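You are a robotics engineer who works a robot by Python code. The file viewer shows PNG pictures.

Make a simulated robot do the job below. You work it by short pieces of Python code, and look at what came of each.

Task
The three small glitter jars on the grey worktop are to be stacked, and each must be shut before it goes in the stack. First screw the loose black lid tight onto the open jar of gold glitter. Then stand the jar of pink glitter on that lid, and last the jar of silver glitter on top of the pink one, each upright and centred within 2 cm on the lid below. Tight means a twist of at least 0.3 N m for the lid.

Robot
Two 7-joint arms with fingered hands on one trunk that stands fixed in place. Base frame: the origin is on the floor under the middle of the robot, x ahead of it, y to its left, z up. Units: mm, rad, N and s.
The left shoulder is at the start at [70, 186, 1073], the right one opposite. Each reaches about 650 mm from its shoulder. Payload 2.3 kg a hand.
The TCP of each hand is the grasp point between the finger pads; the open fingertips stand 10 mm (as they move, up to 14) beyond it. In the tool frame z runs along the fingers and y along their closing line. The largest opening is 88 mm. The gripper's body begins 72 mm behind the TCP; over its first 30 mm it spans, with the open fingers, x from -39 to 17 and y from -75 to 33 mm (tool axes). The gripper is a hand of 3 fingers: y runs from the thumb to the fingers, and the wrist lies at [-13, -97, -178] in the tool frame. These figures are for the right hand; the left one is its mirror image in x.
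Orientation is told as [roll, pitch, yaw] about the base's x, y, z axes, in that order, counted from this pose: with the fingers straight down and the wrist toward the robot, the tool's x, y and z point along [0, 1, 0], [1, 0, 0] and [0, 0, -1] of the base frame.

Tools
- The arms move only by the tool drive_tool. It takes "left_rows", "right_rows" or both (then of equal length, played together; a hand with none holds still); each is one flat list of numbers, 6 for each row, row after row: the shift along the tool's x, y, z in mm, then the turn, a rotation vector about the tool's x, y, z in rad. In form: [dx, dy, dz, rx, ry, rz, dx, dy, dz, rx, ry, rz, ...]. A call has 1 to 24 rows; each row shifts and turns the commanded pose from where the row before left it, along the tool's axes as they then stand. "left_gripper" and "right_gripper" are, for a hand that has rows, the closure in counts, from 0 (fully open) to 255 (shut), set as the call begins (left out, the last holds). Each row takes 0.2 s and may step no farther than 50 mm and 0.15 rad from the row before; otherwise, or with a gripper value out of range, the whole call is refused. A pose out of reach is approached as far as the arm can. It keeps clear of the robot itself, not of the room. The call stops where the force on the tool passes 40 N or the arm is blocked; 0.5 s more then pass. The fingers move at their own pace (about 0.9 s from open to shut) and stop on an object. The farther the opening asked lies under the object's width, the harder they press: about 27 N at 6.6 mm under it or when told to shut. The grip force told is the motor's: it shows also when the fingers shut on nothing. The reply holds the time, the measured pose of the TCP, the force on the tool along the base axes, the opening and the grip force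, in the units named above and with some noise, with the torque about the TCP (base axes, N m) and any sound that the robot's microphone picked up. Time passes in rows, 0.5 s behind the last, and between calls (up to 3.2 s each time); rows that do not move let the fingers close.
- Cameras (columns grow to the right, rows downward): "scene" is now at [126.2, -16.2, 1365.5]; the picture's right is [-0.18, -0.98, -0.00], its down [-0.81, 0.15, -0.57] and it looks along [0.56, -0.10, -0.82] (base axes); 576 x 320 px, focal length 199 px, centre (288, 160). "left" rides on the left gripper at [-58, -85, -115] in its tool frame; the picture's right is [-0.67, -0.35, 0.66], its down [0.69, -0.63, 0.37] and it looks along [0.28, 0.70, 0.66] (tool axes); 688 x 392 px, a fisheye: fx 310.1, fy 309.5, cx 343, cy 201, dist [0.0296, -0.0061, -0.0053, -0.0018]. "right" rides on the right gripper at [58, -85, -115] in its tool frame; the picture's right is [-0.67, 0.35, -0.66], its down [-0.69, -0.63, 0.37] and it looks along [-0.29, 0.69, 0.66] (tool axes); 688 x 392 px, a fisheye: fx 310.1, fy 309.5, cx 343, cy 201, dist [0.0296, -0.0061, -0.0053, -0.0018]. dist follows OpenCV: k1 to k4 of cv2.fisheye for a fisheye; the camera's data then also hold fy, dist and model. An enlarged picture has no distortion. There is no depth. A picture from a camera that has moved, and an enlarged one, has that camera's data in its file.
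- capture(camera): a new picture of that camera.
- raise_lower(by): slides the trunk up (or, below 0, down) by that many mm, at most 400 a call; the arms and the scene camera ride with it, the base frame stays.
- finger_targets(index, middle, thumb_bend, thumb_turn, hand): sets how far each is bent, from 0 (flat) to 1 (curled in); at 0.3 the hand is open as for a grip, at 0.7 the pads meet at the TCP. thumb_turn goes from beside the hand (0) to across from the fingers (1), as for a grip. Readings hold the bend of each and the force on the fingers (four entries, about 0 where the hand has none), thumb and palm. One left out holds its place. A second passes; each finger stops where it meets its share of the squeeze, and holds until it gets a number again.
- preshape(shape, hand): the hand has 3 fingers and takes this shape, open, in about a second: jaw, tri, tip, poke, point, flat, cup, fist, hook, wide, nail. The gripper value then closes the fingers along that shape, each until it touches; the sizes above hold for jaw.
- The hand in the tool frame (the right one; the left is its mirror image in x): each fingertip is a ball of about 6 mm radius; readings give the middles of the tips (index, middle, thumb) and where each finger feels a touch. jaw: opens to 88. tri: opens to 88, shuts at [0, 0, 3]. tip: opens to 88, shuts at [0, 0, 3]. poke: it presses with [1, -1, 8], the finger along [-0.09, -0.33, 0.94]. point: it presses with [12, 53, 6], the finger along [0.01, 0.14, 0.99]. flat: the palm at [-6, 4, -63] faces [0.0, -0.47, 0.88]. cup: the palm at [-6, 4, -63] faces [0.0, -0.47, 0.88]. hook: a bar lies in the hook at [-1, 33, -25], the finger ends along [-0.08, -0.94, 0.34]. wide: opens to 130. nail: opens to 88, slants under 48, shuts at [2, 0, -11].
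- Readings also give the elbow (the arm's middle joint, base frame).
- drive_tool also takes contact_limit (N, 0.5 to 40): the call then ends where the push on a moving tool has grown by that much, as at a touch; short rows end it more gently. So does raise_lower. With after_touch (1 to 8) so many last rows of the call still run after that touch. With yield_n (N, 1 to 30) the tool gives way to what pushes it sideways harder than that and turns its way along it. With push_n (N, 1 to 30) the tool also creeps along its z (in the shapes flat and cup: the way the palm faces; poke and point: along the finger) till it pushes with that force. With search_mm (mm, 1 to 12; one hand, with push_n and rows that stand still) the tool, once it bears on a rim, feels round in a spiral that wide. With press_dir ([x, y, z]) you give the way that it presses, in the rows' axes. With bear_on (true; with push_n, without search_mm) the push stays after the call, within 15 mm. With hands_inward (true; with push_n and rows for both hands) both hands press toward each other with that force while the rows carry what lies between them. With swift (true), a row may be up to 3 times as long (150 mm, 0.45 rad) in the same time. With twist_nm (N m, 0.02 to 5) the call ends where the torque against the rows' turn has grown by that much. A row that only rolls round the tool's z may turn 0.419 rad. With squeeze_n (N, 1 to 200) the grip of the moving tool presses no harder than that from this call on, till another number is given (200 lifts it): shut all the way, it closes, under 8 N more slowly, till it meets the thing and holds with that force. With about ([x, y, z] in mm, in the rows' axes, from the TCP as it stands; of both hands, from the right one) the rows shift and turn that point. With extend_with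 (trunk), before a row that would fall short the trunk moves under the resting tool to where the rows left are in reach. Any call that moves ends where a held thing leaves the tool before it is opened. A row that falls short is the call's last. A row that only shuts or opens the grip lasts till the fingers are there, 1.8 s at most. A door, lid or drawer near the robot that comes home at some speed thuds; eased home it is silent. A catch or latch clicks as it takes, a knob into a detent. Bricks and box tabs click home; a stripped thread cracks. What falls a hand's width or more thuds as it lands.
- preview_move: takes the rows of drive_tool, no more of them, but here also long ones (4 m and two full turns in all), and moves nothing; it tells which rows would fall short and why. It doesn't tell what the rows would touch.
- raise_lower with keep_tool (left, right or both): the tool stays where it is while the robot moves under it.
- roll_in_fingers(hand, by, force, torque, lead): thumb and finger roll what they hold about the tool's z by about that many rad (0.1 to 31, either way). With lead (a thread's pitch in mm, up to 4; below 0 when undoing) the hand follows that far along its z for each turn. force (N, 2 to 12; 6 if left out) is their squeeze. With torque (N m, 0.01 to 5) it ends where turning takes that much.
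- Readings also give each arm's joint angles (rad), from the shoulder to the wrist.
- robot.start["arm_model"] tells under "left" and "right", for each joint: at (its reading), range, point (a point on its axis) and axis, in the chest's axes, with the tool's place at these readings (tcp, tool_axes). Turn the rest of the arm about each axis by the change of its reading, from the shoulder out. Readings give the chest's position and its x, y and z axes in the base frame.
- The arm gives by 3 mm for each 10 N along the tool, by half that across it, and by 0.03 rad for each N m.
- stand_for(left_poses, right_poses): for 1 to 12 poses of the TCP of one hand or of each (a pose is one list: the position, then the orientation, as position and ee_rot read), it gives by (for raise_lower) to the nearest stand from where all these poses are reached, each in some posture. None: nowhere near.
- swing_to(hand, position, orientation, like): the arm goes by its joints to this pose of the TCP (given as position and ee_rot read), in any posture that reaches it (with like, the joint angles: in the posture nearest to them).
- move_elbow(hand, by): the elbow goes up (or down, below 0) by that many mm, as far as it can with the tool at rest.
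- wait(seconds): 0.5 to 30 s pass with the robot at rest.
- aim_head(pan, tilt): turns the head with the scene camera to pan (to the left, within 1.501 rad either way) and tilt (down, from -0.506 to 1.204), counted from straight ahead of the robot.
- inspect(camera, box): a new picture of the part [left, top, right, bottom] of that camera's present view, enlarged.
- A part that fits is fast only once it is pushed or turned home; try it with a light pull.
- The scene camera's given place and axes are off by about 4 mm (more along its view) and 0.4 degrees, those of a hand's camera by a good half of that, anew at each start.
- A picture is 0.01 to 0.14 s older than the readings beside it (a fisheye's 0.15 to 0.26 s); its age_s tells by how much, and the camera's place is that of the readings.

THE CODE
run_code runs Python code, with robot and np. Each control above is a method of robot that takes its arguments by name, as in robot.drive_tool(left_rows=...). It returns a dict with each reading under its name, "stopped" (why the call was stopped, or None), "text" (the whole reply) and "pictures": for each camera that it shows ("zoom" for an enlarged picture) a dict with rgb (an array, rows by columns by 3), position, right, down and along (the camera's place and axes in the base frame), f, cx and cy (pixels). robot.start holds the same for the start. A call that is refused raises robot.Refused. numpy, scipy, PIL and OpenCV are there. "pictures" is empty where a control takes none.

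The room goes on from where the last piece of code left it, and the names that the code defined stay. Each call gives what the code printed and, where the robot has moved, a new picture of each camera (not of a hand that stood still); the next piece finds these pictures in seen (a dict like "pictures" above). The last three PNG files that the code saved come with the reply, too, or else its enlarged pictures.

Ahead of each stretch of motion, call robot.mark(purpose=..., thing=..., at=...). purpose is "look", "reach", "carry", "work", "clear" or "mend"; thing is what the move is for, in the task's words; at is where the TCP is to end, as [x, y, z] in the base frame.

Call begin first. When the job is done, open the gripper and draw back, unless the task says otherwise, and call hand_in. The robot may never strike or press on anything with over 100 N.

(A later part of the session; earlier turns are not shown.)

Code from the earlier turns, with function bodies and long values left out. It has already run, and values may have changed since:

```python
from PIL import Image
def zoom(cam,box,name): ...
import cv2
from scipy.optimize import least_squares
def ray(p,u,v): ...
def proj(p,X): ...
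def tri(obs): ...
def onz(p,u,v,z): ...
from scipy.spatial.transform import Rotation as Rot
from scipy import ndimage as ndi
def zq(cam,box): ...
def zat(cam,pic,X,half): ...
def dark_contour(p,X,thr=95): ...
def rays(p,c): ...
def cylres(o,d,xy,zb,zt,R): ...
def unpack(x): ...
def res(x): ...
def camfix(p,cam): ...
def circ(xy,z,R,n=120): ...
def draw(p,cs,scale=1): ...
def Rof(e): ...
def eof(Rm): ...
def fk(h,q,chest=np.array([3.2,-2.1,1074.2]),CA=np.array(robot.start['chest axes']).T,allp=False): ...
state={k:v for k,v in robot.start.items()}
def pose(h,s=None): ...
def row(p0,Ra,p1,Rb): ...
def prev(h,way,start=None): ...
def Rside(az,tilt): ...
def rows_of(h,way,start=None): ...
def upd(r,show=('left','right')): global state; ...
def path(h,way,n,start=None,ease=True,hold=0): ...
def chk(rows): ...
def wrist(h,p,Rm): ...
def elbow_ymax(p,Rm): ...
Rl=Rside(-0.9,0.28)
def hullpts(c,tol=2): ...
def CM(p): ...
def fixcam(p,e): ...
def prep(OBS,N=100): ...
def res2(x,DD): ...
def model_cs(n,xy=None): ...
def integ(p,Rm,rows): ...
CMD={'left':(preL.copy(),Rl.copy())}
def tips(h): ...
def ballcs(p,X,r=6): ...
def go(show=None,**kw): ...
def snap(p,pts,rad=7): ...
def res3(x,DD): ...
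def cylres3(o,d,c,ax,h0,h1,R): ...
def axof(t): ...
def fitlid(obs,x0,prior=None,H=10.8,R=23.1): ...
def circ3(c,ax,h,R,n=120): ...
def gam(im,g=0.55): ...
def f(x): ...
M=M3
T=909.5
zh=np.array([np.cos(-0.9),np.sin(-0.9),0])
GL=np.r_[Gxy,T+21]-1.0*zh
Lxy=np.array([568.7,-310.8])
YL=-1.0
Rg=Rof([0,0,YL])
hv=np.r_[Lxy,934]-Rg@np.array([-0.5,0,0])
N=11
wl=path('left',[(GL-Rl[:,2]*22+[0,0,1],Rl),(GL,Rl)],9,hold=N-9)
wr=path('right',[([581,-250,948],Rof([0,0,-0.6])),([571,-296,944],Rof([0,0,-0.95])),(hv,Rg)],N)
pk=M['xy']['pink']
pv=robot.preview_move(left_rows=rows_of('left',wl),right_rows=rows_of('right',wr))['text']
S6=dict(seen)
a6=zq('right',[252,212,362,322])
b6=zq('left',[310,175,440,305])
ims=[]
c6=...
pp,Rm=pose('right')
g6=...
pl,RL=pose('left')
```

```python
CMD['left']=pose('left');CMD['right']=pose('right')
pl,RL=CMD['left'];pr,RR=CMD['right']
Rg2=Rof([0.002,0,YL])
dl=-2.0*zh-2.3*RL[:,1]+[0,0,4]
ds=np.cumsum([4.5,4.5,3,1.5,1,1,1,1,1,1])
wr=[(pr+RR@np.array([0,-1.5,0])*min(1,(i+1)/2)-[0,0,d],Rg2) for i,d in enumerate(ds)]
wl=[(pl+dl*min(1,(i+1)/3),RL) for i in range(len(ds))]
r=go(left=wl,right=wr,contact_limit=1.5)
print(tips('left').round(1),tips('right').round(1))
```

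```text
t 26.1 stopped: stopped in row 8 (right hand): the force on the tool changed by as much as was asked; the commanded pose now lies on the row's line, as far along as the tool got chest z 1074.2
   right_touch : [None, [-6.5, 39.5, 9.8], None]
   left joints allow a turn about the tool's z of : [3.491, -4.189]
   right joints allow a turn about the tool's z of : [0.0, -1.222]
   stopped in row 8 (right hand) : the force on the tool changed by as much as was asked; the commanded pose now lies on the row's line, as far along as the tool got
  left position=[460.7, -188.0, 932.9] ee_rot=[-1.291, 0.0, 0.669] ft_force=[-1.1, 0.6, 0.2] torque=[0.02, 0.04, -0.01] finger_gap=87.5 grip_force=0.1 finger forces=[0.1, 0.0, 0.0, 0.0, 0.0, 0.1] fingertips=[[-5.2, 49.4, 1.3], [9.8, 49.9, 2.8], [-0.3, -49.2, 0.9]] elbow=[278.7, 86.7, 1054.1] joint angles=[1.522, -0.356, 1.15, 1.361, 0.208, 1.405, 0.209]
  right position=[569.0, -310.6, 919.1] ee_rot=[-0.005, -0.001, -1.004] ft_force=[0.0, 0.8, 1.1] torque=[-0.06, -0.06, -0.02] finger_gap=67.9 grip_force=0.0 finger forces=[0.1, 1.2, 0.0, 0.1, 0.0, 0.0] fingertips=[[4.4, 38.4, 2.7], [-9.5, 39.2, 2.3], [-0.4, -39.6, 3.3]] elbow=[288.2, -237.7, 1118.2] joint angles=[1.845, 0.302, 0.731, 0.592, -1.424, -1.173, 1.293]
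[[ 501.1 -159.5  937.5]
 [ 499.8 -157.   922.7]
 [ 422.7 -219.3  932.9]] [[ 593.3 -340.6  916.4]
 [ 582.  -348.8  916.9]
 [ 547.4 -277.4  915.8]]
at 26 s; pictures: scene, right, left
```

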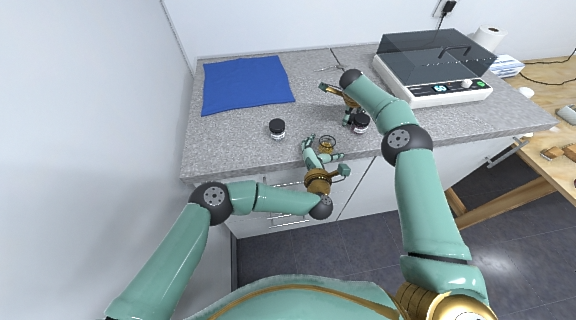

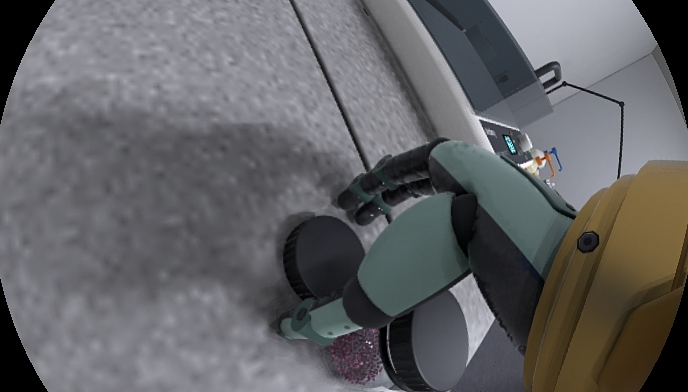

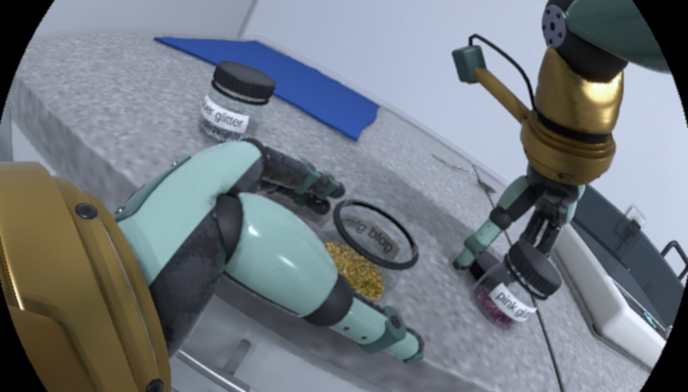

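```python
def autofit(p,cfun,x0,mask=None,iters=3,rad=10,sign=1,prior=None,fs=0.3):
    """cfun(x)-> (c,ax,h0,h1,R); snaps the silhouette to dark->bright edges"""
    g=cv2.GaussianBlur(p['rgb'].astype(np.float32).mean(2),(0,0),1.3);x=np.array(x0,float)
    for it in range(iters):
        c,ax,h0,h1,R=cfun(x)
        q=proj(p,np.vstack([circ3(c,ax,h0,R,200),circ3(c,ax,h1,R,200)]))
        hu=cv2.convexHull(q.astype(np.float32))[:,0];hu=np.vstack([hu,hu[:1]])
        s=np.r_[0,np.cumsum(np.linalg.norm(np.diff(hu,axis=0),axis=1))];t=np.linspace(0,s[-1],90,endpoint=False)
        P_=np.c_[np.interp(t,s,hu[:,0]),np.interp(t,s,hu[:,1])]
        tg=np.roll(P_,-1,0)-np.roll(P_,1,0);n=np.c_[tg[:,1],-tg[:,0]];n/=np.linalg.norm(n,axis=1)[:,None]
        n*=np.sign(((P_-P_.mean(0))*n).sum(1))[:,None]
        pts=[];rr=rad if it==0 else max(4,rad/(1+it))
        for a_,b_ in zip(P_,n):
            if not(8<a_[0]<g.shape[1]-8 and 8<a_[1]<g.shape[0]-8) or (mask and not mask(a_)): continue
            ss=np.arange(-rr,rr+.01,.25);v=ndi.map_coordinates(g,(a_+ss[:,None]*b_)[:,::-1].T,order=1);dv=np.gradient(v,ss)*sign
            if dv.max()>2.5 and v[max(0,dv.argmax()-12)]<100: pts.append(a_+ss[dv.argmax()]*b_)
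        pts=np.array(pts);o,d=rays(p,pts)
        def f(x):
            r=cylres3(o,d,*cfun(x))/fs
            return np.r_[r,prior(x)] if prior else r
        so=least_squares(f,x,loss='cauchy');x=so.x
    return x,pts,np.median(np.abs(so.fun))*fs
UP=np.array([0,0,1.])
def show(p,cyl,pts=(),g=0.7):
    q=dict(p);q['rgb']=gam(p['rgb'],g);c,ax,h0,h1,R=cyl
    im=draw(q,[(circ3(c,ax,h0,R),(0,255,0)),(circ3(c,ax,h1,R),(255,255,0))])
    for k in pts: cv2.circle(im,(int(round(k[0])),int(round(k[1]))),2,(255,0,0),-1)
    return im
a7=fixcam(zq('right',[268,200,383,315]),M['cam']['right'])
pp,Rm=pose('right')
cf=lambda x:(x[:3],UP,0,10.6,23.15)
x,pts,e=autofit(a7,cf,pp+Rm@[-0.5,-0.5,9],mask=lambda u:u[1]<520-0.75*max(0,u[0]-250) and u[0]<560,rad=22,prior=lambda x:[(x[2]-909.5)/1.0])
print(x.round(1),e,'tool',(Rm.T@(x-pp)).round(1))
Image.fromarray(show(a7,cf(x),pts)).save('v.png')
```

```text
[ 567.5 -310.6  911.3] 0.1004281008903778 tool [-1.2 -0.8  7.8]
at 26 s; pictures: v.png
```

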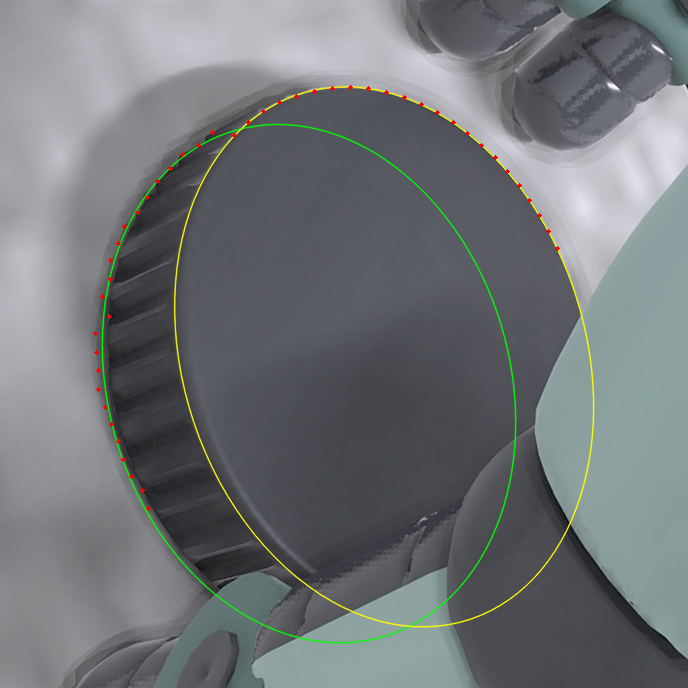

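```python
pr,RR=pose('right');CMD['right']=(pr,RR)
e3=pr+RR@np.array([-1.4,0,-0.2])
r=go(right=[(e3,RR)]*5,right_gripper=255,squeeze_n=6)
print(tips('right').round(1),state['right_bend'])
def touchfit(h='right',R=22.8):
    t=[q for q in (r.get(h+'_touch') or []) if q is not None]
    if len(t)>=3:
        tp=np.array(t)[:,:2];s=least_squares(lambda x:np.linalg.norm(tp-x[:2],axis=1)-R,[0,0]);print('touch centre',s.x.round(1),s.fun.round(1))
touchfit()
def lid_in_hand(x0=(-1,-0.5,9),tilt=True):
    p=fixcam(zq('right',[268,200,383,315]),M['cam']['right']);pp,Rm=pose('right')
    cf=lambda x:(pp+Rm@x[:3],Rm@np.array([x[3],x[4],-1])/np.linalg.norm([x[3],x[4],1]),0,10.6,23.15)
    x,pts,e=autofit(p,cf,list(x0)+[0,0],mask=lambda u:u[1]<470-0.75*max(0,u[0]-250) and u[0]<560 and not(u[0]>330 and u[0]<540),rad=20,prior=lambda x:[(x[2]-8)/1.5,(x[1]+0.8)/1,x[3]/0.05,x[4]/0.05])
    print('lid in hand',x.round(3),round(e,2));return show(p,cf(x),pts),p
im,a8=lid_in_hand()
b8=zat('left',robot.capture(camera='left')['pictures']['left'],np.array([568,-311,922.]),35)
Image.fromarray(np.hstack([im,gam(b8['rgb'],0.7)])).save('v.png')
```

```text
t 27.5 stopped: None chest z 1074.2
   left_mean force : [-0.01, -0.12, -0.02]
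   right_mean force : [0.24, -0.09, 0.12]
   right_touch : [[3.6, 18.9, 3.8], [-8.1, 19.3, 3.9], [0.8, -26.1, 2.2]]
   right joints allow a turn about the tool's z of : [0.0, -1.222]
  right position=[568.6, -308.6, 920.6] ee_rot=[-0.003, 0.001, -1.004] ft_force=[-0.3, 0.9, 0.4] torque=[0.0, -0.02, -0.01] finger_gap=42.5 grip_force=6.2 finger forces=[1.0, 0.7, 0.1, 0.1, 1.5, 0.0] fingertips=[[5.2, 24.0, 4.3], [-9.3, 23.9, 4.4], [0.3, -31.8, 3.1]] elbow=[290.1, -239.6, 1118.8] joint angles=[1.854, 0.305, 0.73, 0.607, -1.426, -1.173, 1.3]
[[ 585.9 -326.1  916.3]
 [ 573.6 -333.8  916.2]
 [ 551.8 -281.6  917.5]] [0.54, 0.54, 0.47, 0.99]
touch centre [-2.5 -3.1] [0.1 0.3 0.4]
lid in hand [-0.608 -1.251 11.291  0.001 -0.031] 0.21
at 27 s; pictures: scene, right, v.png
```

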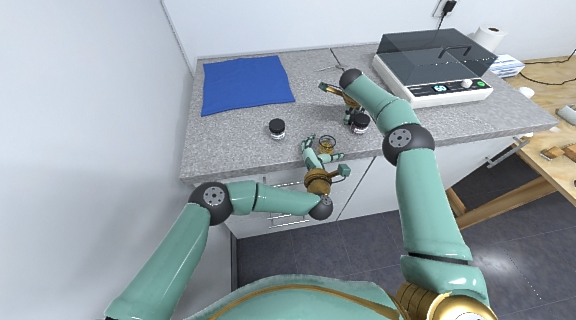

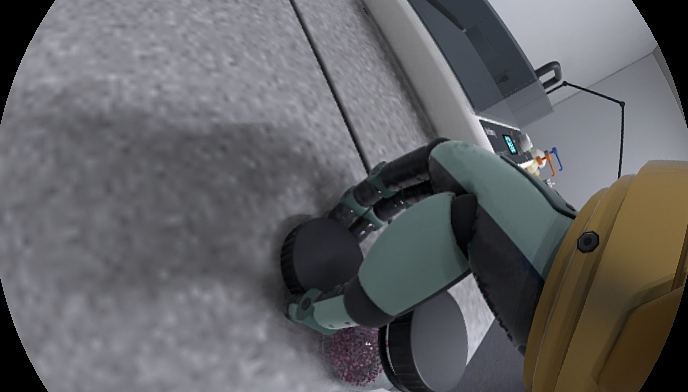

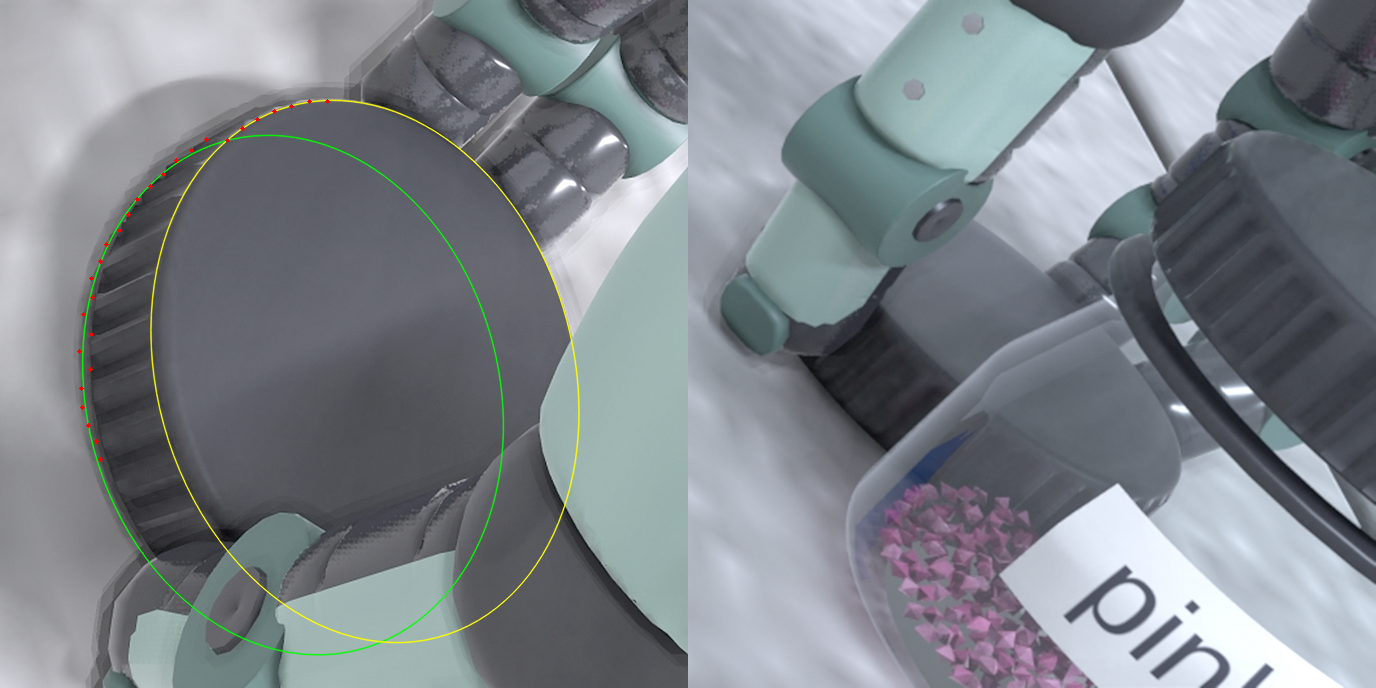

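```python
def ring_left(x0=None,box=[305,175,440,310]):
    p=fixcam(zq('left',box),M['cam']['left']);pl,RL=pose('left')
    cf=lambda x:(x[:3],UP,-1.3,0,23.15)
    x,pts,e=autofit(p,cf,x0 if x0 is not None else [462,-188,950],rad=18)
    d=x-pl;print('ring',x.round(1),round(e,2),'fwd,side,up',round(d@zh,1),round(d@RL[:,1],1),round(d[2],1))
    return show(p,cf(x),pts),x
im,ring=ring_left()
Image.fromarray(im).save('v.png')
pr,RR=pose('right');CMD['right']=(pr,RR);CMD['left']=pose('left')
Y0=1.5;Rt=Rof([0,0,Y0]);LIDT=np.array([-1.3,-2.5,0])
hov=np.r_[463.2,-188.6,986]-Rt@LIDT
s1=pr+[0.5,2,5];s2=pr+[1,8,14]
wr=[(s1,RR),(s2,RR)]+path('right',[([562,-268,962],Rof([0,0,-0.6])),([520,-220,986],Rof([0,0,0.45])),(hov,Rt)],21,start=(s2,RR))
wl=[CMD['left']]*len(wr)
print(chk(rows_of('right',wr)))
print(robot.preview_move(left_rows=rows_of('left',wl),right_rows=rows_of('right',wr))['text'])
```

```text
ring [ 463.3 -188.1  948.6] 0.05 fwd,side,up 1.6 2.2 15.6
(23, np.float64(14.8), np.float64(0.135))
every row is in reach
left fingertips at the last pose, as now bent (base frame): [[500.0, -161.0, 938.0], [499.0, -158.0, 924.0], [421.0, -220.0, 933.0]]
right fingertips at the last pose, as now bent (base frame): [[458.0, -164.0, 982.0], [472.0, -165.0, 982.0], [459.0, -220.0, 983.0]]
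at 27 s; pictures: scene, v.png
```

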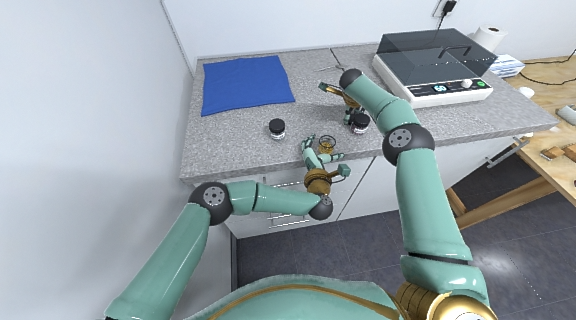

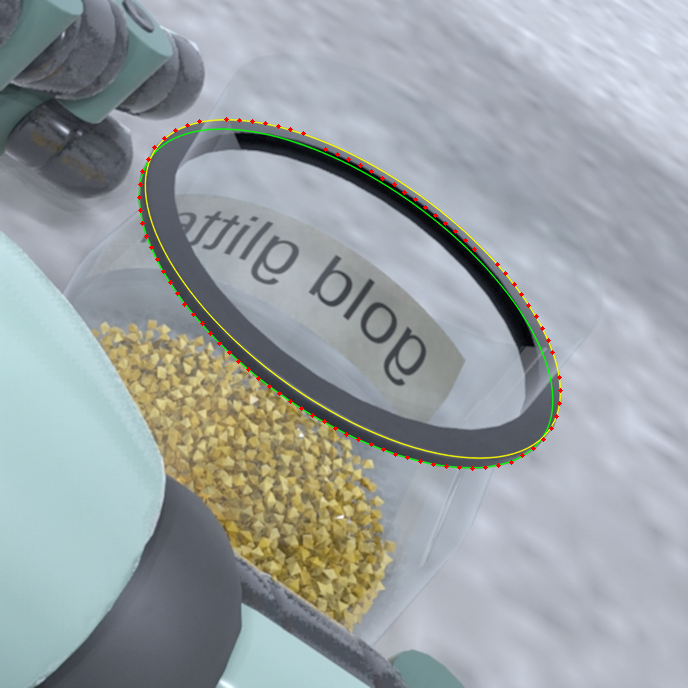

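```python
pl,RL=CMD['left']
tl=pl+1.5*RL[:,1]+[0,0,-2.2]
wl=[(tl,RL)]*len(wr)
robot.mark(purpose='carry',thing='loose black lid',at=[float(a) for a in hov])
r=go(left=wl,right=wr,left_gripper=255,squeeze_n=7)
touchfit()
print(tips('left').round(1))
```

```text
t 33.1 stopped: None chest z 1075.0
   left_touch : [[-4.7, 19.7, 1.9], [9.6, 22.3, 4.0], [-0.7, -24.7, 3.4]]
   right_touch : [[3.9, 18.8, 3.6], [-8.1, 19.1, 2.9], [-0.5, -25.3, 1.4]]
   left joints allow a turn about the tool's z of : [3.665, -4.189]
   right joints allow a turn about the tool's z of : [3.491, -0.175]
  left position=[460.8, -186.9, 931.7] ee_rot=[-1.287, 0.0, 0.67] ft_force=[-0.9, 0.0, -0.2] torque=[-0.02, 0.02, 0.0] finger_gap=39.5 grip_force=7.0 finger forces=[3.9, 2.9, 0.0, 0.0, 6.7, 0.0] fingertips=[[-4.7, 24.4, 2.4], [8.8, 25.8, 3.9], [0.3, -28.0, 3.2]] elbow=[278.1, 88.7, 1052.8] joint angles=[1.515, -0.351, 1.141, 1.363, 0.199, 1.401, 0.218]
  right position=[462.0, -188.4, 986.2] ee_rot=[0.001, -0.007, 1.502] ft_force=[-0.2, 0.0, 0.4] torque=[-0.03, 0.02, -0.02] finger_gap=38.7 grip_force=6.7 finger forces=[4.7, 2.5, 0.0, 0.0, 7.0, 0.0] fingertips=[[5.7, 22.0, 2.6], [-10.4, 23.3, 2.9], [-0.5, -30.2, 1.7]] elbow=[251.4, -314.4, 1130.8] joint angles=[1.88, 0.679, 1.386, 0.934, -0.773, -1.503, -1.23]
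touch centre [-2.9 -2.9] [-0.1 -0.2 -0.3]
[[ 482.2 -174.6  935.5]
 [ 481.8 -171.9  922.2]
 [ 440.7 -206.6  930.5]]
at 33 s; pictures: scene, right, left
```

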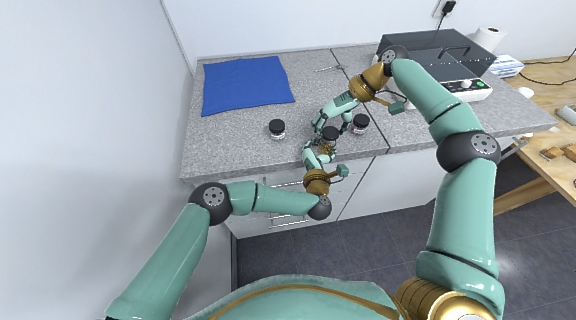

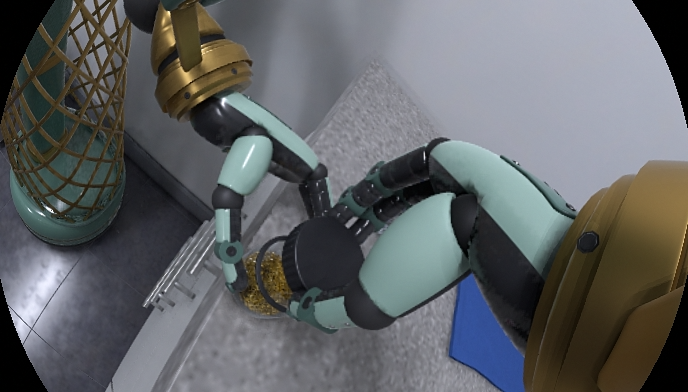

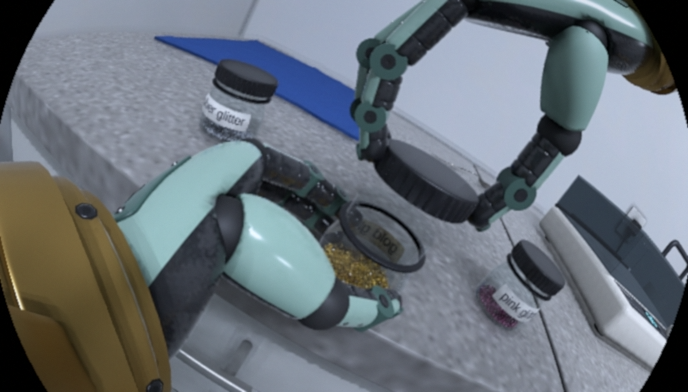

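```python
bL=fixcam(zq('left',[330,120,495,285]),M['cam']['left']);aR=fixcam(zq('right',[240,200,370,330]),M['cam']['right'])
Image.fromarray(np.hstack([gam(bL['rgb'],0.7),gam(aR['rgb'],0.6)])).save('v.png')
```

```text
at 33 s; pictures: v.png
```

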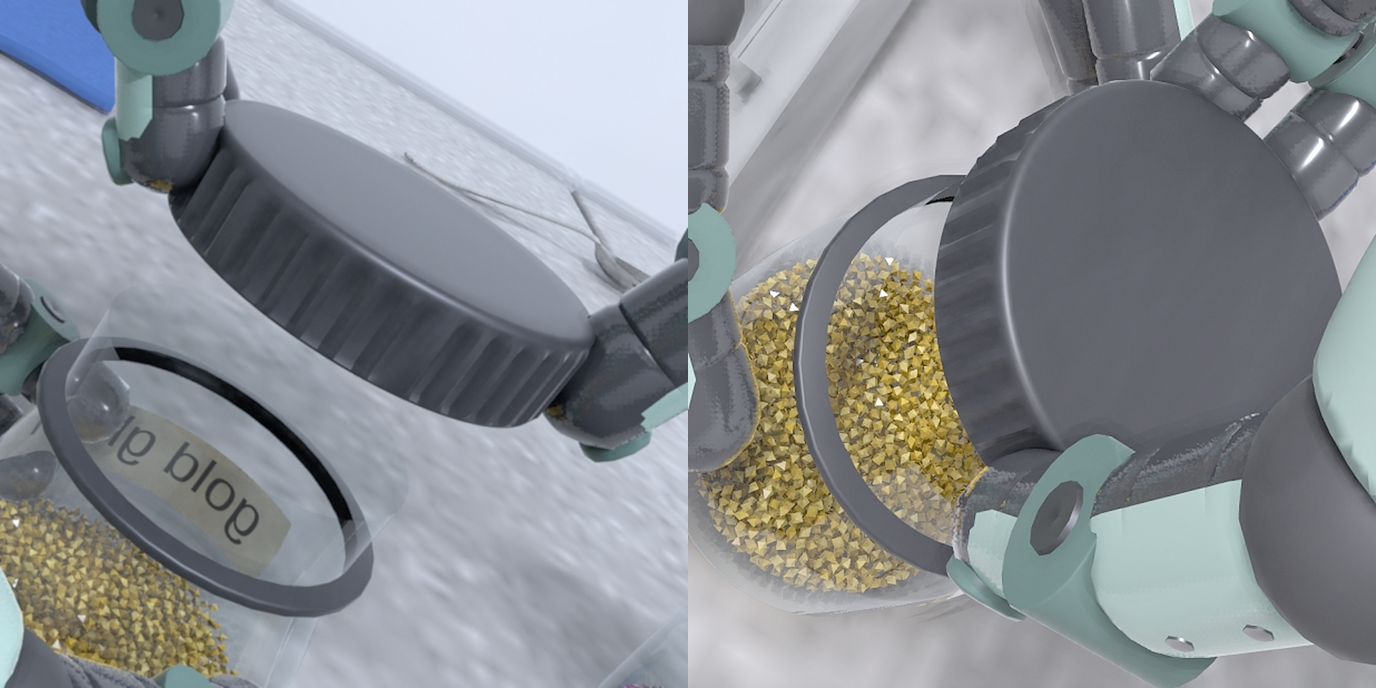

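```python
def profres(o,d,c,ax,H,R,rc=1.4):
    rs=[cylres3(o,d,c,ax,0.2,H-rc,R)]
    for t in np.linspace(0.2,np.pi/2,7): rs.append(cylres3(o,d,c,ax,H-rc,H-rc+rc*np.sin(t),R-rc+rc*np.cos(t)))
    return np.min(rs,0)
lL=snap(bL,[(171,205),(183,235),(215,272),(260,315),(310,350),(360,380),(420,410),(480,426),(520,422),(255,100),(290,107),(340,128),(385,153),(470,208),(520,247),(560,285),(585,315)],6)
rL=snap(bL,[(37,400),(48,440),(230,592),(270,610),(310,615),(350,603),(373,565),(362,515),(325,455),(275,405),(220,368),(170,345),(120,336),(80,340),(85,490),(50,360)],6)
sh=lambda L:[(u-688,v) for u,v in L]
lR=snap(aR,sh([(934,280),(936,350),(952,410),(944,225),(975,165),(1010,130),(1060,99),(1331,245),(1338,285),(1265,143),(1290,178)]),5)
rR=snap(aR,sh([(795,370),(800,310),(825,245),(865,200),(910,178),(945,175),(803,435),(830,495),(870,543),(915,568)]),5)
def joint(x,two=True):
    oL,dl=rays(bL,lL);_,dr=rays(bL,rL);oR,el=rays(aR,lR);_,er=rays(aR,rR);oR=oR+x[8:11]
    out=[profres(oL,dl,x[:3],axof(x[3:5]),x[11],x[12])/0.15,cylres3(oL,dr,x[5:8],axof(x[13:15]),-1.3,0,23.15)/0.15]
    if two: out+=[profres(oR,el,x[:3],axof(x[3:5]),x[11],x[12])/0.2,cylres3(oR,er,x[5:8],axof(x[13:15]),-1.3,0,23.15)/0.2]
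    out+=[x[8:11]/2,[(x[11]-11)/0.5,(x[12]-23.3)/0.2],x[13:15]/0.01]
    return np.concatenate(out)
for two in (False,True):
    s=least_squares(joint,[463,-188,977,0,0,463,-188,949,0,0,0,11,23.3,0,0],args=(two,),loss='soft_l1');x=s.x
    print('lid',x[:3].round(1),'tilt',x[3:5].round(3),'ring',x[5:8].round(1),x[13:15].round(3),'off',x[8:11].round(1),'H,R',x[11:13].round(2),'res',np.abs(s.fun).mean().round(2))
    print('  sd',np.sqrt(np.diag(np.linalg.inv(s.jac.T@s.jac))).round(3))
pp,Rm=pose('right');print('lid in tool',(Rm.T@(x[:3]-x[8:11]-pp)).round(1))
aR2=dict(aR);aR2['position']=aR['position']+x[8:11];ims=[]
for p,pts in ((bL,np.vstack([lL,rL])),(aR2,np.vstack([lR,rR]))):
    q=dict(p);q['rgb']=gam(p['rgb'],0.7)
    im=draw(q,[(circ3(x[:3],axof(x[3:5]),0,x[12]),(0,255,0)),(circ3(x[:3],axof(x[3:5]),x[11]-0.4,x[12]-0.4),(255,255,0)),(circ3(x[5:8],axof(x[13:15]),0,23.15),(0,255,255)),(circ3(x[5:8],UP,12,20.3),(255,0,255))])
    for k in pts: cv2.circle(im,(int(round(k[0])),int(round(k[1]))),2,(255,0,0),-1)
    ims.append(im)
Image.fromarray(np.hstack(ims)).save('v.png');XJ=x.copy()
```

```text
lid [ 462.9 -191.3  976.6] tilt [0.033 0.026] ring [ 460.9 -189.3  950.3] [ 0.011 -0.004] off [-0.  0. -0.] H,R [11.44 23.27] res 0.77
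  sd [1.381 0.301 0.543 0.004 0.002 0.388 0.105 0.232 2.    2.    2.    0.327 0.201 0.003 0.003]
lid [ 460.9 -190.9  977.3] tilt [0.032 0.026] ring [ 461.1 -189.3  950.2] [ 0.009 -0.005] off [-2.1  0.1  0.6] H,R [11.2  22.95] res 0.8
  sd [0.474 0.111 0.187 0.004 0.002 0.351 0.097 0.21  0.303 0.364 0.417 0.216 0.175 0.003 0.003]
lid in tool [-1.2 -2.6  9.5]
at 33 s; pictures: v.png
```

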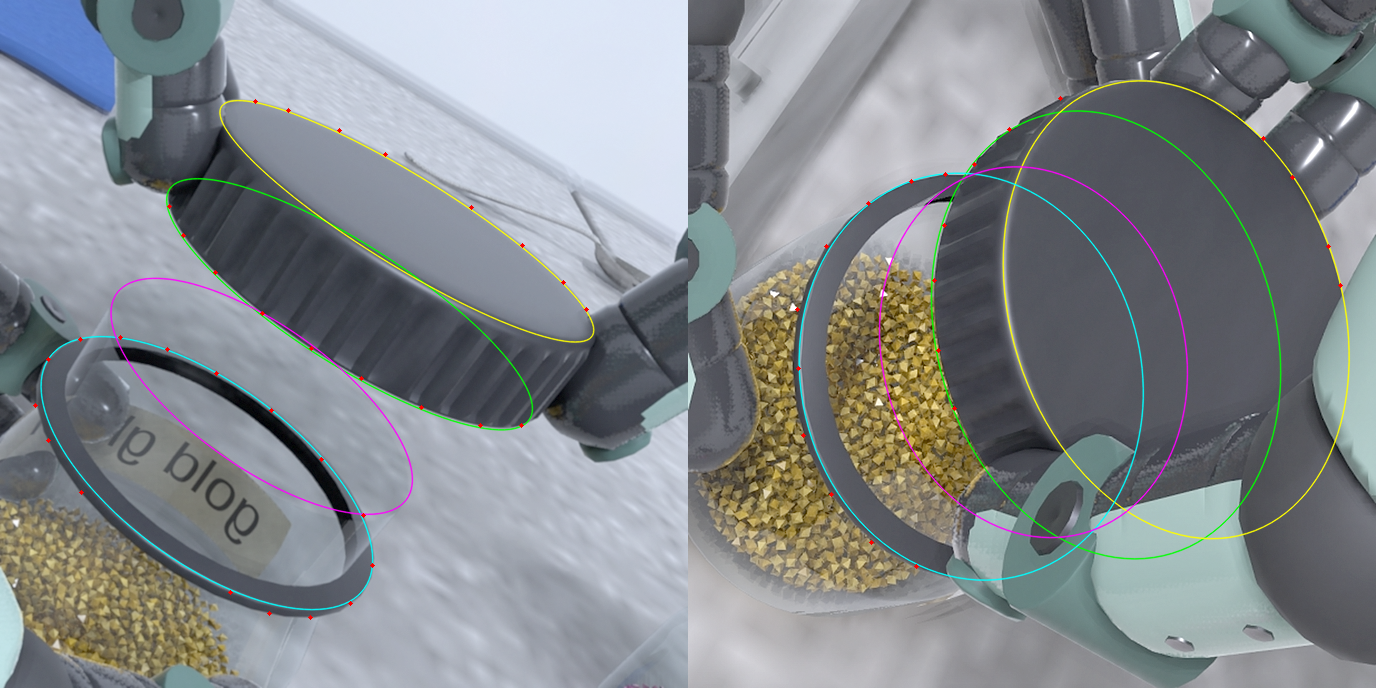

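```python
pr,RR=pose('right');CMD['right']=(pr,RR)
LIDT=np.array([-1.2,-2.6,9.5])
lc=pr+RR@LIDT
axl=axof([0.028,0.028]);v=np.cross(axl,UP);Q=Rot.from_rotvec(v).as_matrix()
Rn=Q@RR;lt=lc+[0.2,1.6,-12.5]
pn=lt-Rn@LIDT
wr=path('right',[(pn,Rn)],4)
print(pn,eof(Rn))
robot.mark(purpose='carry',thing='loose black lid',at=[float(a) for a in pn])
r=go(right=wr)
bL=fixcam(zq('left',[325,140,480,295]),M['cam']['left']);aR=fixcam(zq('right',[245,200,375,330]),M['cam']['right'])
Image.fromarray(np.hstack([gam(bL['rgb'],0.7),gam(aR['rgb'],0.6)])).save('v.png')
```

```text
[ 461.93311719 -187.06688281  973.7371838 ] [-0.0250024  -0.03682944  1.50256989]
t 34.3 stopped: None chest z 1075.0
   left_touch : [[-4.8, 20.4, 2.5], [9.6, 21.6, 4.4], [0.0, -23.2, 3.9]]
   right_touch : [[4.3, 19.1, 3.1], [-7.9, 18.9, 2.5], [0.3, -25.7, 1.0]]
   right joints allow a turn about the tool's z of : [3.491, -0.349]
  right position=[459.9, -187.5, 974.1] ee_rot=[-0.028, -0.031, 1.502] ft_force=[-0.1, 0.0, 0.0] torque=[-0.01, 0.0, 0.0] finger_gap=38.7 grip_force=6.8 finger forces=[4.5, 2.4, 0.1, 0.0, 7.0, 0.1] fingertips=[[5.7, 22.0, 2.6], [-10.4, 23.3, 2.9], [-0.5, -30.2, 1.7]] elbow=[245.2, -325.6, 1124.4] joint angles=[1.859, 0.744, 1.388, 1.042, -0.773, -1.419, -1.236]
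at 34 s; pictures: scene, right, v.png
```

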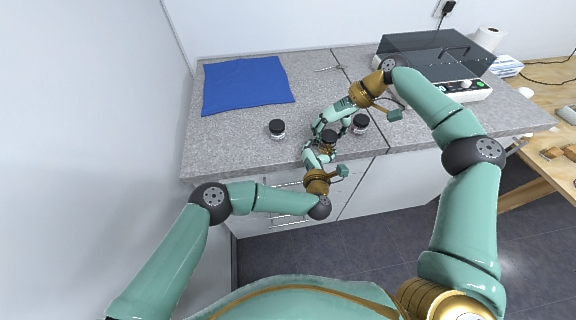

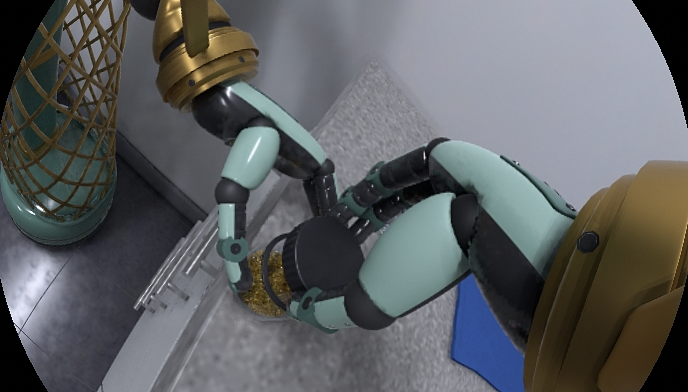

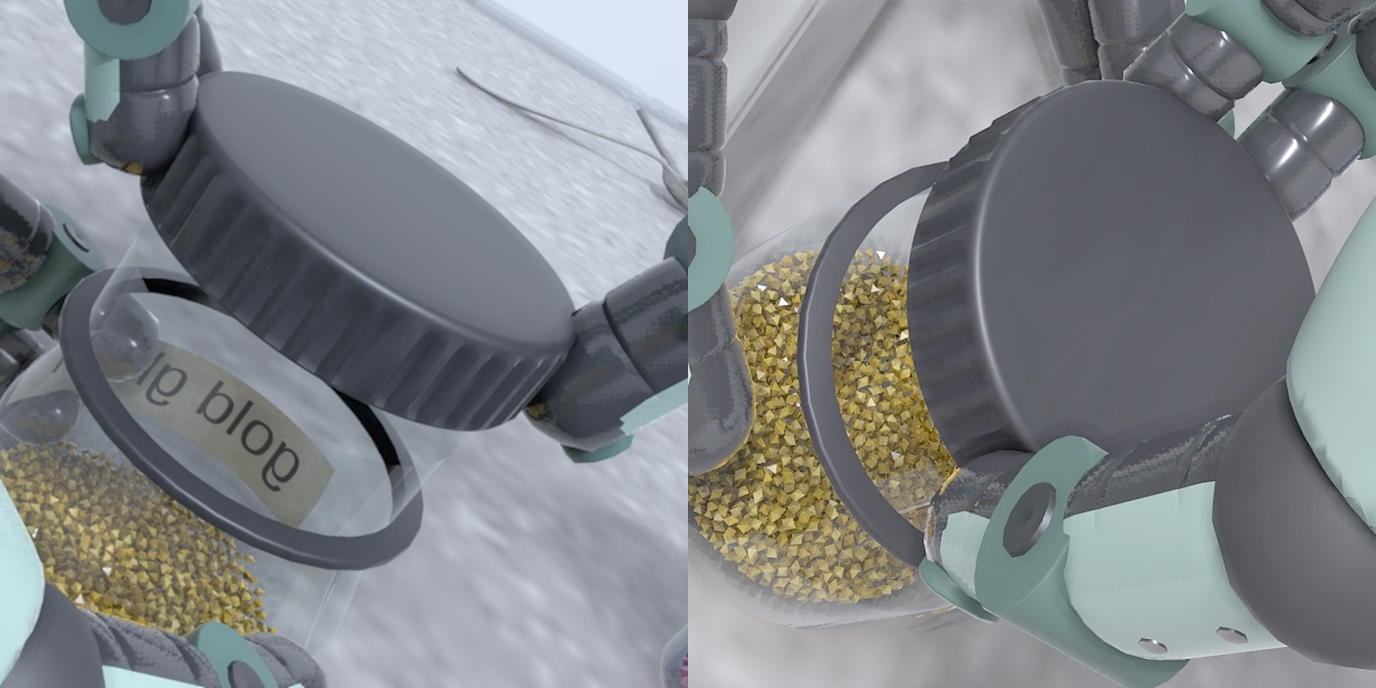

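```python
lL=snap(bL,[(141,200),(153,228),(185,270),(235,317),(285,352),(340,385),(400,415),(455,430),(500,427),(230,72),(270,78),(320,98),(370,126),(425,163),(480,205),(530,252),(562,292)],6)
rL=snap(bL,[(59,335),(72,378),(110,438),(160,488),(230,535),(300,564),(350,570),(400,553),(423,510),(412,465),(75,290),(150,267)],6)
lR=snap(aR,sh([(907,280),(909,350),(925,410),(917,225),(948,165),(983,130),(1033,99),(1304,245),(1311,285),(1238,143),(1263,178)]),5)
rR=snap(aR,sh([(799,370),(804,300),(828,235),(868,190),(912,167),(940,163),(807,435),(835,497),(875,543),(910,564)]),5)
def fitpair(x0):
    s=least_squares(joint,x0,loss='soft_l1');x=s.x
    print('lid',x[:3].round(1),'tilt',x[3:5].round(3),'ring',x[5:8].round(1),x[13:15].round(3),'off',x[8:11].round(1),'H,R',x[11:13].round(2),'res',np.abs(s.fun).mean().round(2))
    pp,Rm=pose('right');print('lid in tool',(Rm.T@(x[:3]-x[8:11]-pp)).round(1),'ring-lid',(x[5:8]-x[:3]).round(1))
    aR2=dict(aR);aR2['position']=aR['position']+x[8:11];ims=[]
    for p,pts in ((bL,np.vstack([lL,rL])),(aR2,np.vstack([lR,rR]))):
        q=dict(p);q['rgb']=gam(p['rgb'],0.7)
        im=draw(q,[(circ3(x[:3],axof(x[3:5]),0,x[12]),(0,255,0)),(circ3(x[:3],axof(x[3:5]),x[11]-0.4,x[12]-0.4),(255,255,0)),(circ3(x[5:8],axof(x[13:15]),0,23.15),(0,255,255))])
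        for k in pts: cv2.circle(im,(int(round(k[0])),int(round(k[1]))),2,(255,0,0),-1)
        ims.append(im)
    Image.fromarray(np.hstack(ims)).save('v.png');return x
x0=XJ.copy();x0[2]-=12;XJ2=fitpair(x0)
```

```text
lid [ 461.2 -188.8  967.8] tilt [ 0.009 -0.002] ring [ 461.2 -189.4  950.2] [-0.  0.] off [ 0.1 -1.1  1.8] H,R [11.06 23.08] res 0.55
lid in tool [-1.  -0.3  8.1] ring-lid [ -0.   -0.7 -17.6]
at 34 s; pictures: v.png
```

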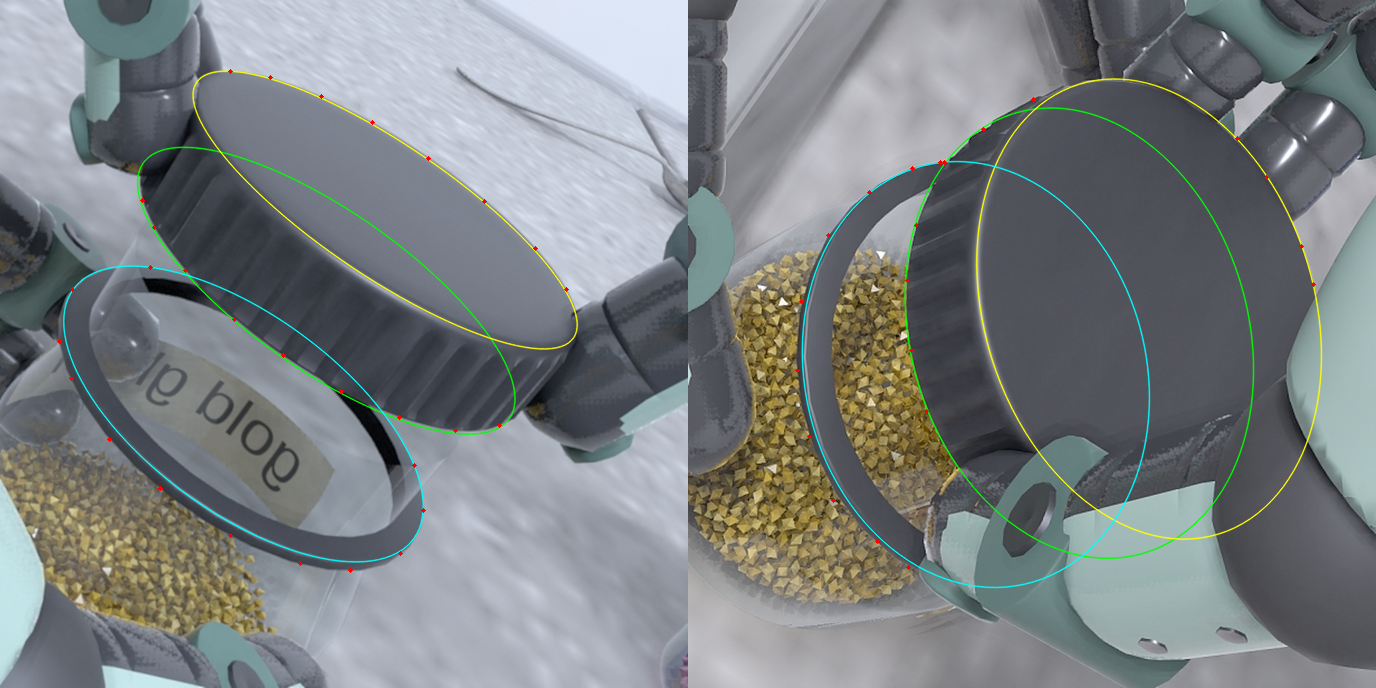

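```python
pc,Rc=CMD['right']
ds=np.cumsum([3,2.5,1.5,1.5,1.5,1.2,1.2,1.2,1.2,1.2])
wr=[(pc+[0,-0.6*min(1,(i+1)/2),-d],Rc) for i,d in enumerate(ds)]
robot.mark(purpose='carry',thing='loose black lid',at=[float(a) for a in pc-[0,0,12]])
r=go(right=wr,contact_limit=2.5,show=['right','left'])
bL=fixcam(zq('left',[320,150,470,300]),M['cam']['left']);aR=fixcam(zq('right',[245,200,375,330]),M['cam']['right'])
Image.fromarray(np.hstack([gam(bL['rgb'],0.7),gam(aR['rgb'],0.6)])).save('v.png')
```

```text
t 35.7 stopped: stopped in row 5 (right hand): the force on the tool changed by as much as was asked; the commanded pose now lies on the row's line, as far along as the tool got chest z 1075.0
   left_touch : [[-4.6, 20.6, 1.8], [9.2, 22.5, 4.5], [0.3, -24.4, 3.9]]
   right_touch : [[4.2, 19.1, 2.7], [-8.1, 19.5, 2.5], [0.9, -26.2, 0.1]]
   right joints allow a turn about the tool's z of : [3.665, -0.349]
   stopped in row 5 (right hand) : the force on the tool changed by as much as was asked; the commanded pose now lies on the row's line, as far along as the tool got
  right position=[460.8, -188.1, 966.9] ee_rot=[-0.028, -0.033, 1.5] ft_force=[0.3, 0.6, 1.9] torque=[0.0, 0.03, -0.02] finger_gap=39.0 grip_force=6.9 finger forces=[4.6, 2.9, 0.1, 0.0, 7.0, 0.1] fingertips=[[5.7, 22.0, 2.6], [-10.4, 23.3, 2.9], [-0.5, -30.2, 1.7]] elbow=[247.0, -324.1, 1120.1] joint angles=[1.843, 0.745, 1.382, 1.04, -0.771, -1.405, -1.25]
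  left position=[460.6, -186.8, 931.8] ee_rot=[-1.288, -0.002, 0.669] ft_force=[-0.3, 0.3, 1.0] torque=[0.0, 0.04, 0.01] finger_gap=39.5 grip_force=7.1 finger forces=[3.7, 3.0, 0.0, 0.0, 6.7, 0.0] fingertips=[[-4.7, 24.4, 2.4], [8.8, 25.8, 3.9], [0.3, -28.0, 3.2]] elbow=[278.1, 88.7, 1052.8] joint angles=[1.515, -0.351, 1.141, 1.361, 0.199, 1.4, 0.216]
at 36 s; pictures: scene, right, v.png
```

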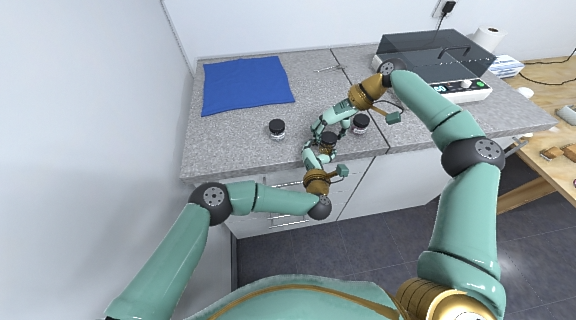

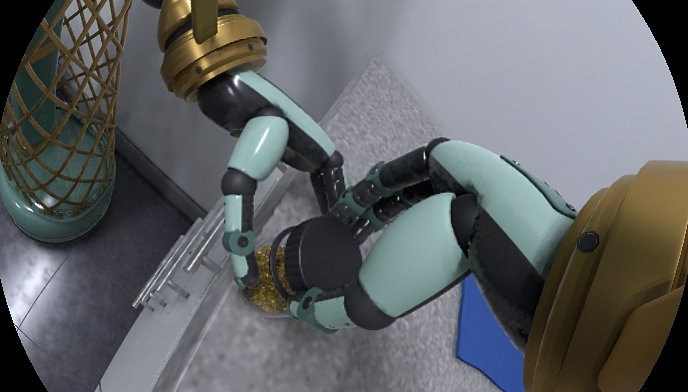

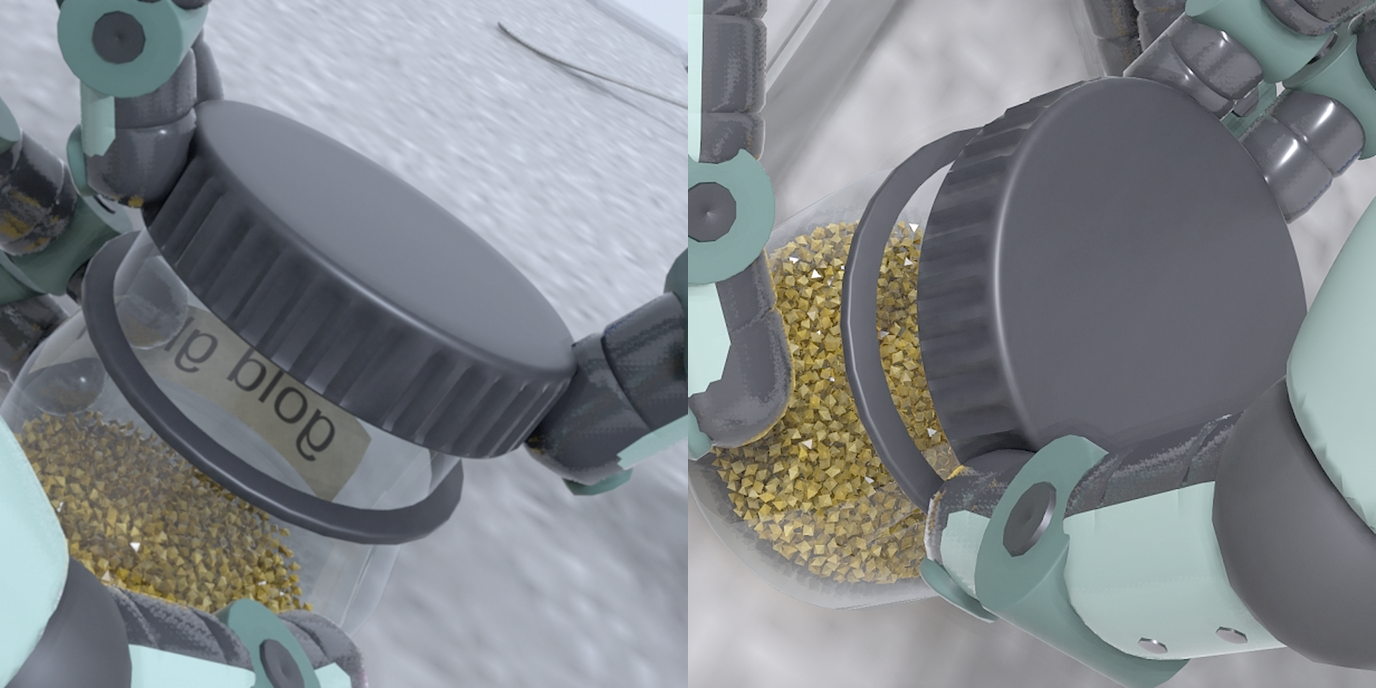

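```python
lL=snap(bL,[(147,222),(165,255),(205,300),(255,346),(310,388),(370,425),(420,448),(470,458),(510,452),(230,100),(270,109),(320,131),(370,160),(425,198),(480,243),(530,290),(562,332)],6)
rL=snap(bL,[(83,300),(98,350),(135,405),(185,455),(250,503),(320,534),(380,544),(430,535),(461,495),(92,260),(115,238)],6)
lR=snap(aR,sh([(918,290),(925,370),(942,430),(927,225),(955,162),(990,124),(1040,94),(1293,245),(1303,295),(1233,143),(1256,178)]),5)
rR=snap(aR,sh([(842,330),(850,255),(875,190),(915,150),(955,132),(848,390),(868,440),(900,485)]),5)
x0=XJ2.copy();x0[2]-=7;XJ3=fitpair(x0)
```

```text
lid [ 461.1 -189.6  959.7] tilt [ 0.113 -0.013] ring [ 460.3 -189.   950.6] [0.001 0.003] off [-0.9 -0.3  0.8] H,R [10.72 23.23] res 0.77
lid in tool [-1.  -1.5  8. ] ring-lid [-0.7  0.7 -9.1]
at 36 s; pictures: v.png
```

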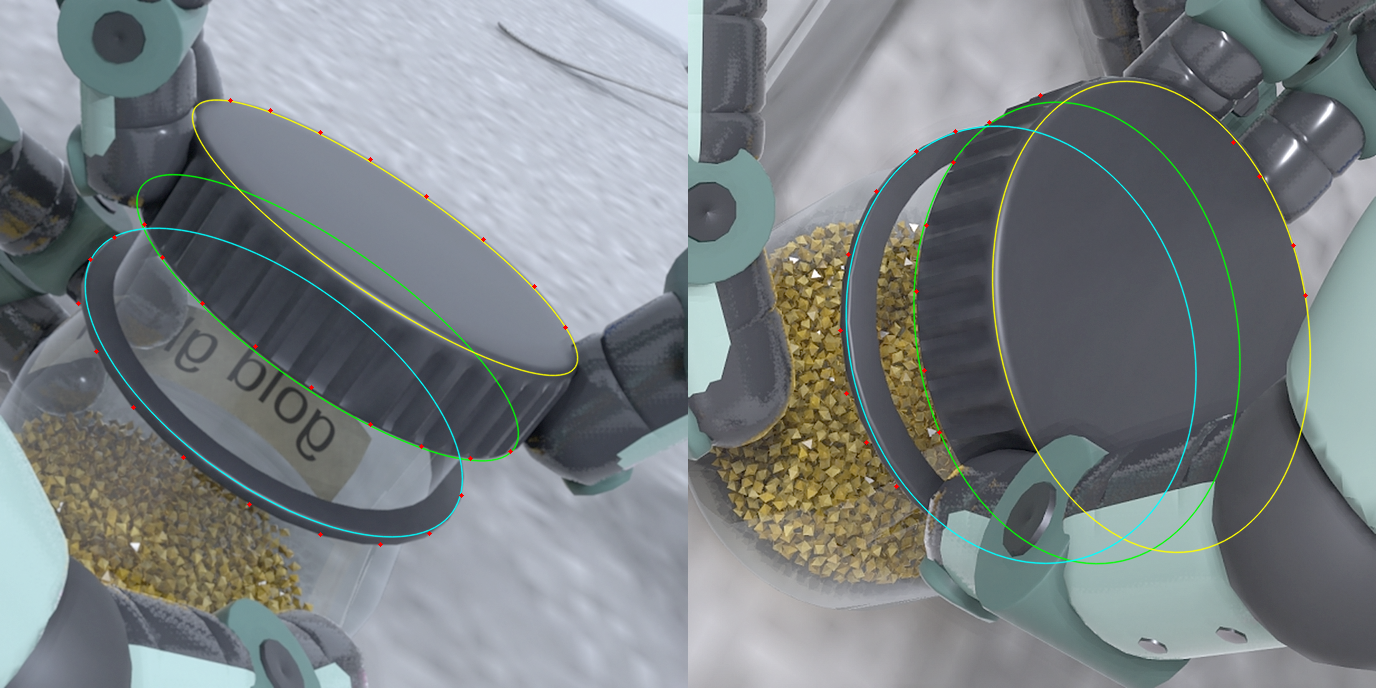

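```python
pr,RR=pose('right');CMD['right']=(pr,RR)
LIDT=np.array([-1.0,-1.5,8.0]);lc=pr+RR@LIDT
piv=lc+np.array([-21,0,2.4])
def about(p,Rm,c,rv):
    Q=Rot.from_rotvec(rv).as_matrix();return c+Q@(p-c),Q@Rm
wr=[]
for k in (0.5,1.0):
    p_,R_=about(pr,RR,piv,np.array([-0.008,-0.06,0])*k);wr.append((p_+np.array([-1.6,0.6,0.5])*k,R_))
p_,R_=wr[-1]
wr+=[(p_-[0,0,d],R_) for d in np.cumsum([0.5,1.2,1.2,1.2,1.2,1.2,1.2,1.2,1.2])]
robot.mark(purpose='carry',thing='loose black lid',at=[float(a) for a in wr[-3][0]])
r=go(right=wr,contact_limit=2.5,show=['right','left'])
bL=fixcam(zq('left',[320,150,470,300]),M['cam']['left']);aR=fixcam(zq('right',[245,200,375,330]),M['cam']['right'])
Image.fromarray(np.hstack([gam(bL['rgb'],0.7),gam(aR['rgb'],0.6)])).save('v.png')
```

```text
t 37.9 stopped: stopped in row 8 (right hand): the force on the tool changed by as much as was asked; the commanded pose now lies on the row's line, as far along as the tool got chest z 1075.0
   left_touch : [[-5.3, 19.9, 3.0], [9.7, 21.2, 5.3], [-0.9, -24.3, 4.5]]
   right_touch : [[3.8, 18.8, 3.6], [-7.7, 18.8, 2.7], [-0.4, -26.5, 1.6]]
   right joints allow a turn about the tool's z of : [3.665, -0.524]
   stopped in row 8 (right hand) : the force on the tool changed by as much as was asked; the commanded pose now lies on the row's line, as far along as the tool got
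  right position=[458.2, -186.3, 964.6] ee_rot=[-0.086, -0.027, 1.507] ft_force=[-0.1, 0.1, 1.4] torque=[0.0, 0.02, 0.0] finger_gap=38.6 grip_force=6.7 finger forces=[4.5, 2.7, 0.1, 0.1, 7.2, 0.0] fingertips=[[5.7, 22.0, 2.6], [-10.4, 23.3, 2.9], [0.0, -31.1, 1.8]] elbow=[237.2, -337.3, 1122.2] joint angles=[1.859, 0.805, 1.372, 1.169, -0.805, -1.321, -1.232]
  left position=[460.6, -186.7, 931.8] ee_rot=[-1.288, 0.0, 0.67] ft_force=[-0.4, -0.9, 0.9] torque=[0.01, 0.0, -0.01] finger_gap=37.8 grip_force=7.4 finger forces=[3.9, 2.9, 0.0, 0.1, 6.6, 0.0] fingertips=[[-4.6, 23.9, 3.8], [8.5, 24.9, 5.7], [-0.9, -27.7, 3.0]] elbow=[278.1, 88.7, 1052.8] joint angles=[1.515, -0.349, 1.141, 1.363, 0.199, 1.401, 0.218]
at 38 s; pictures: scene, right, v.png
```

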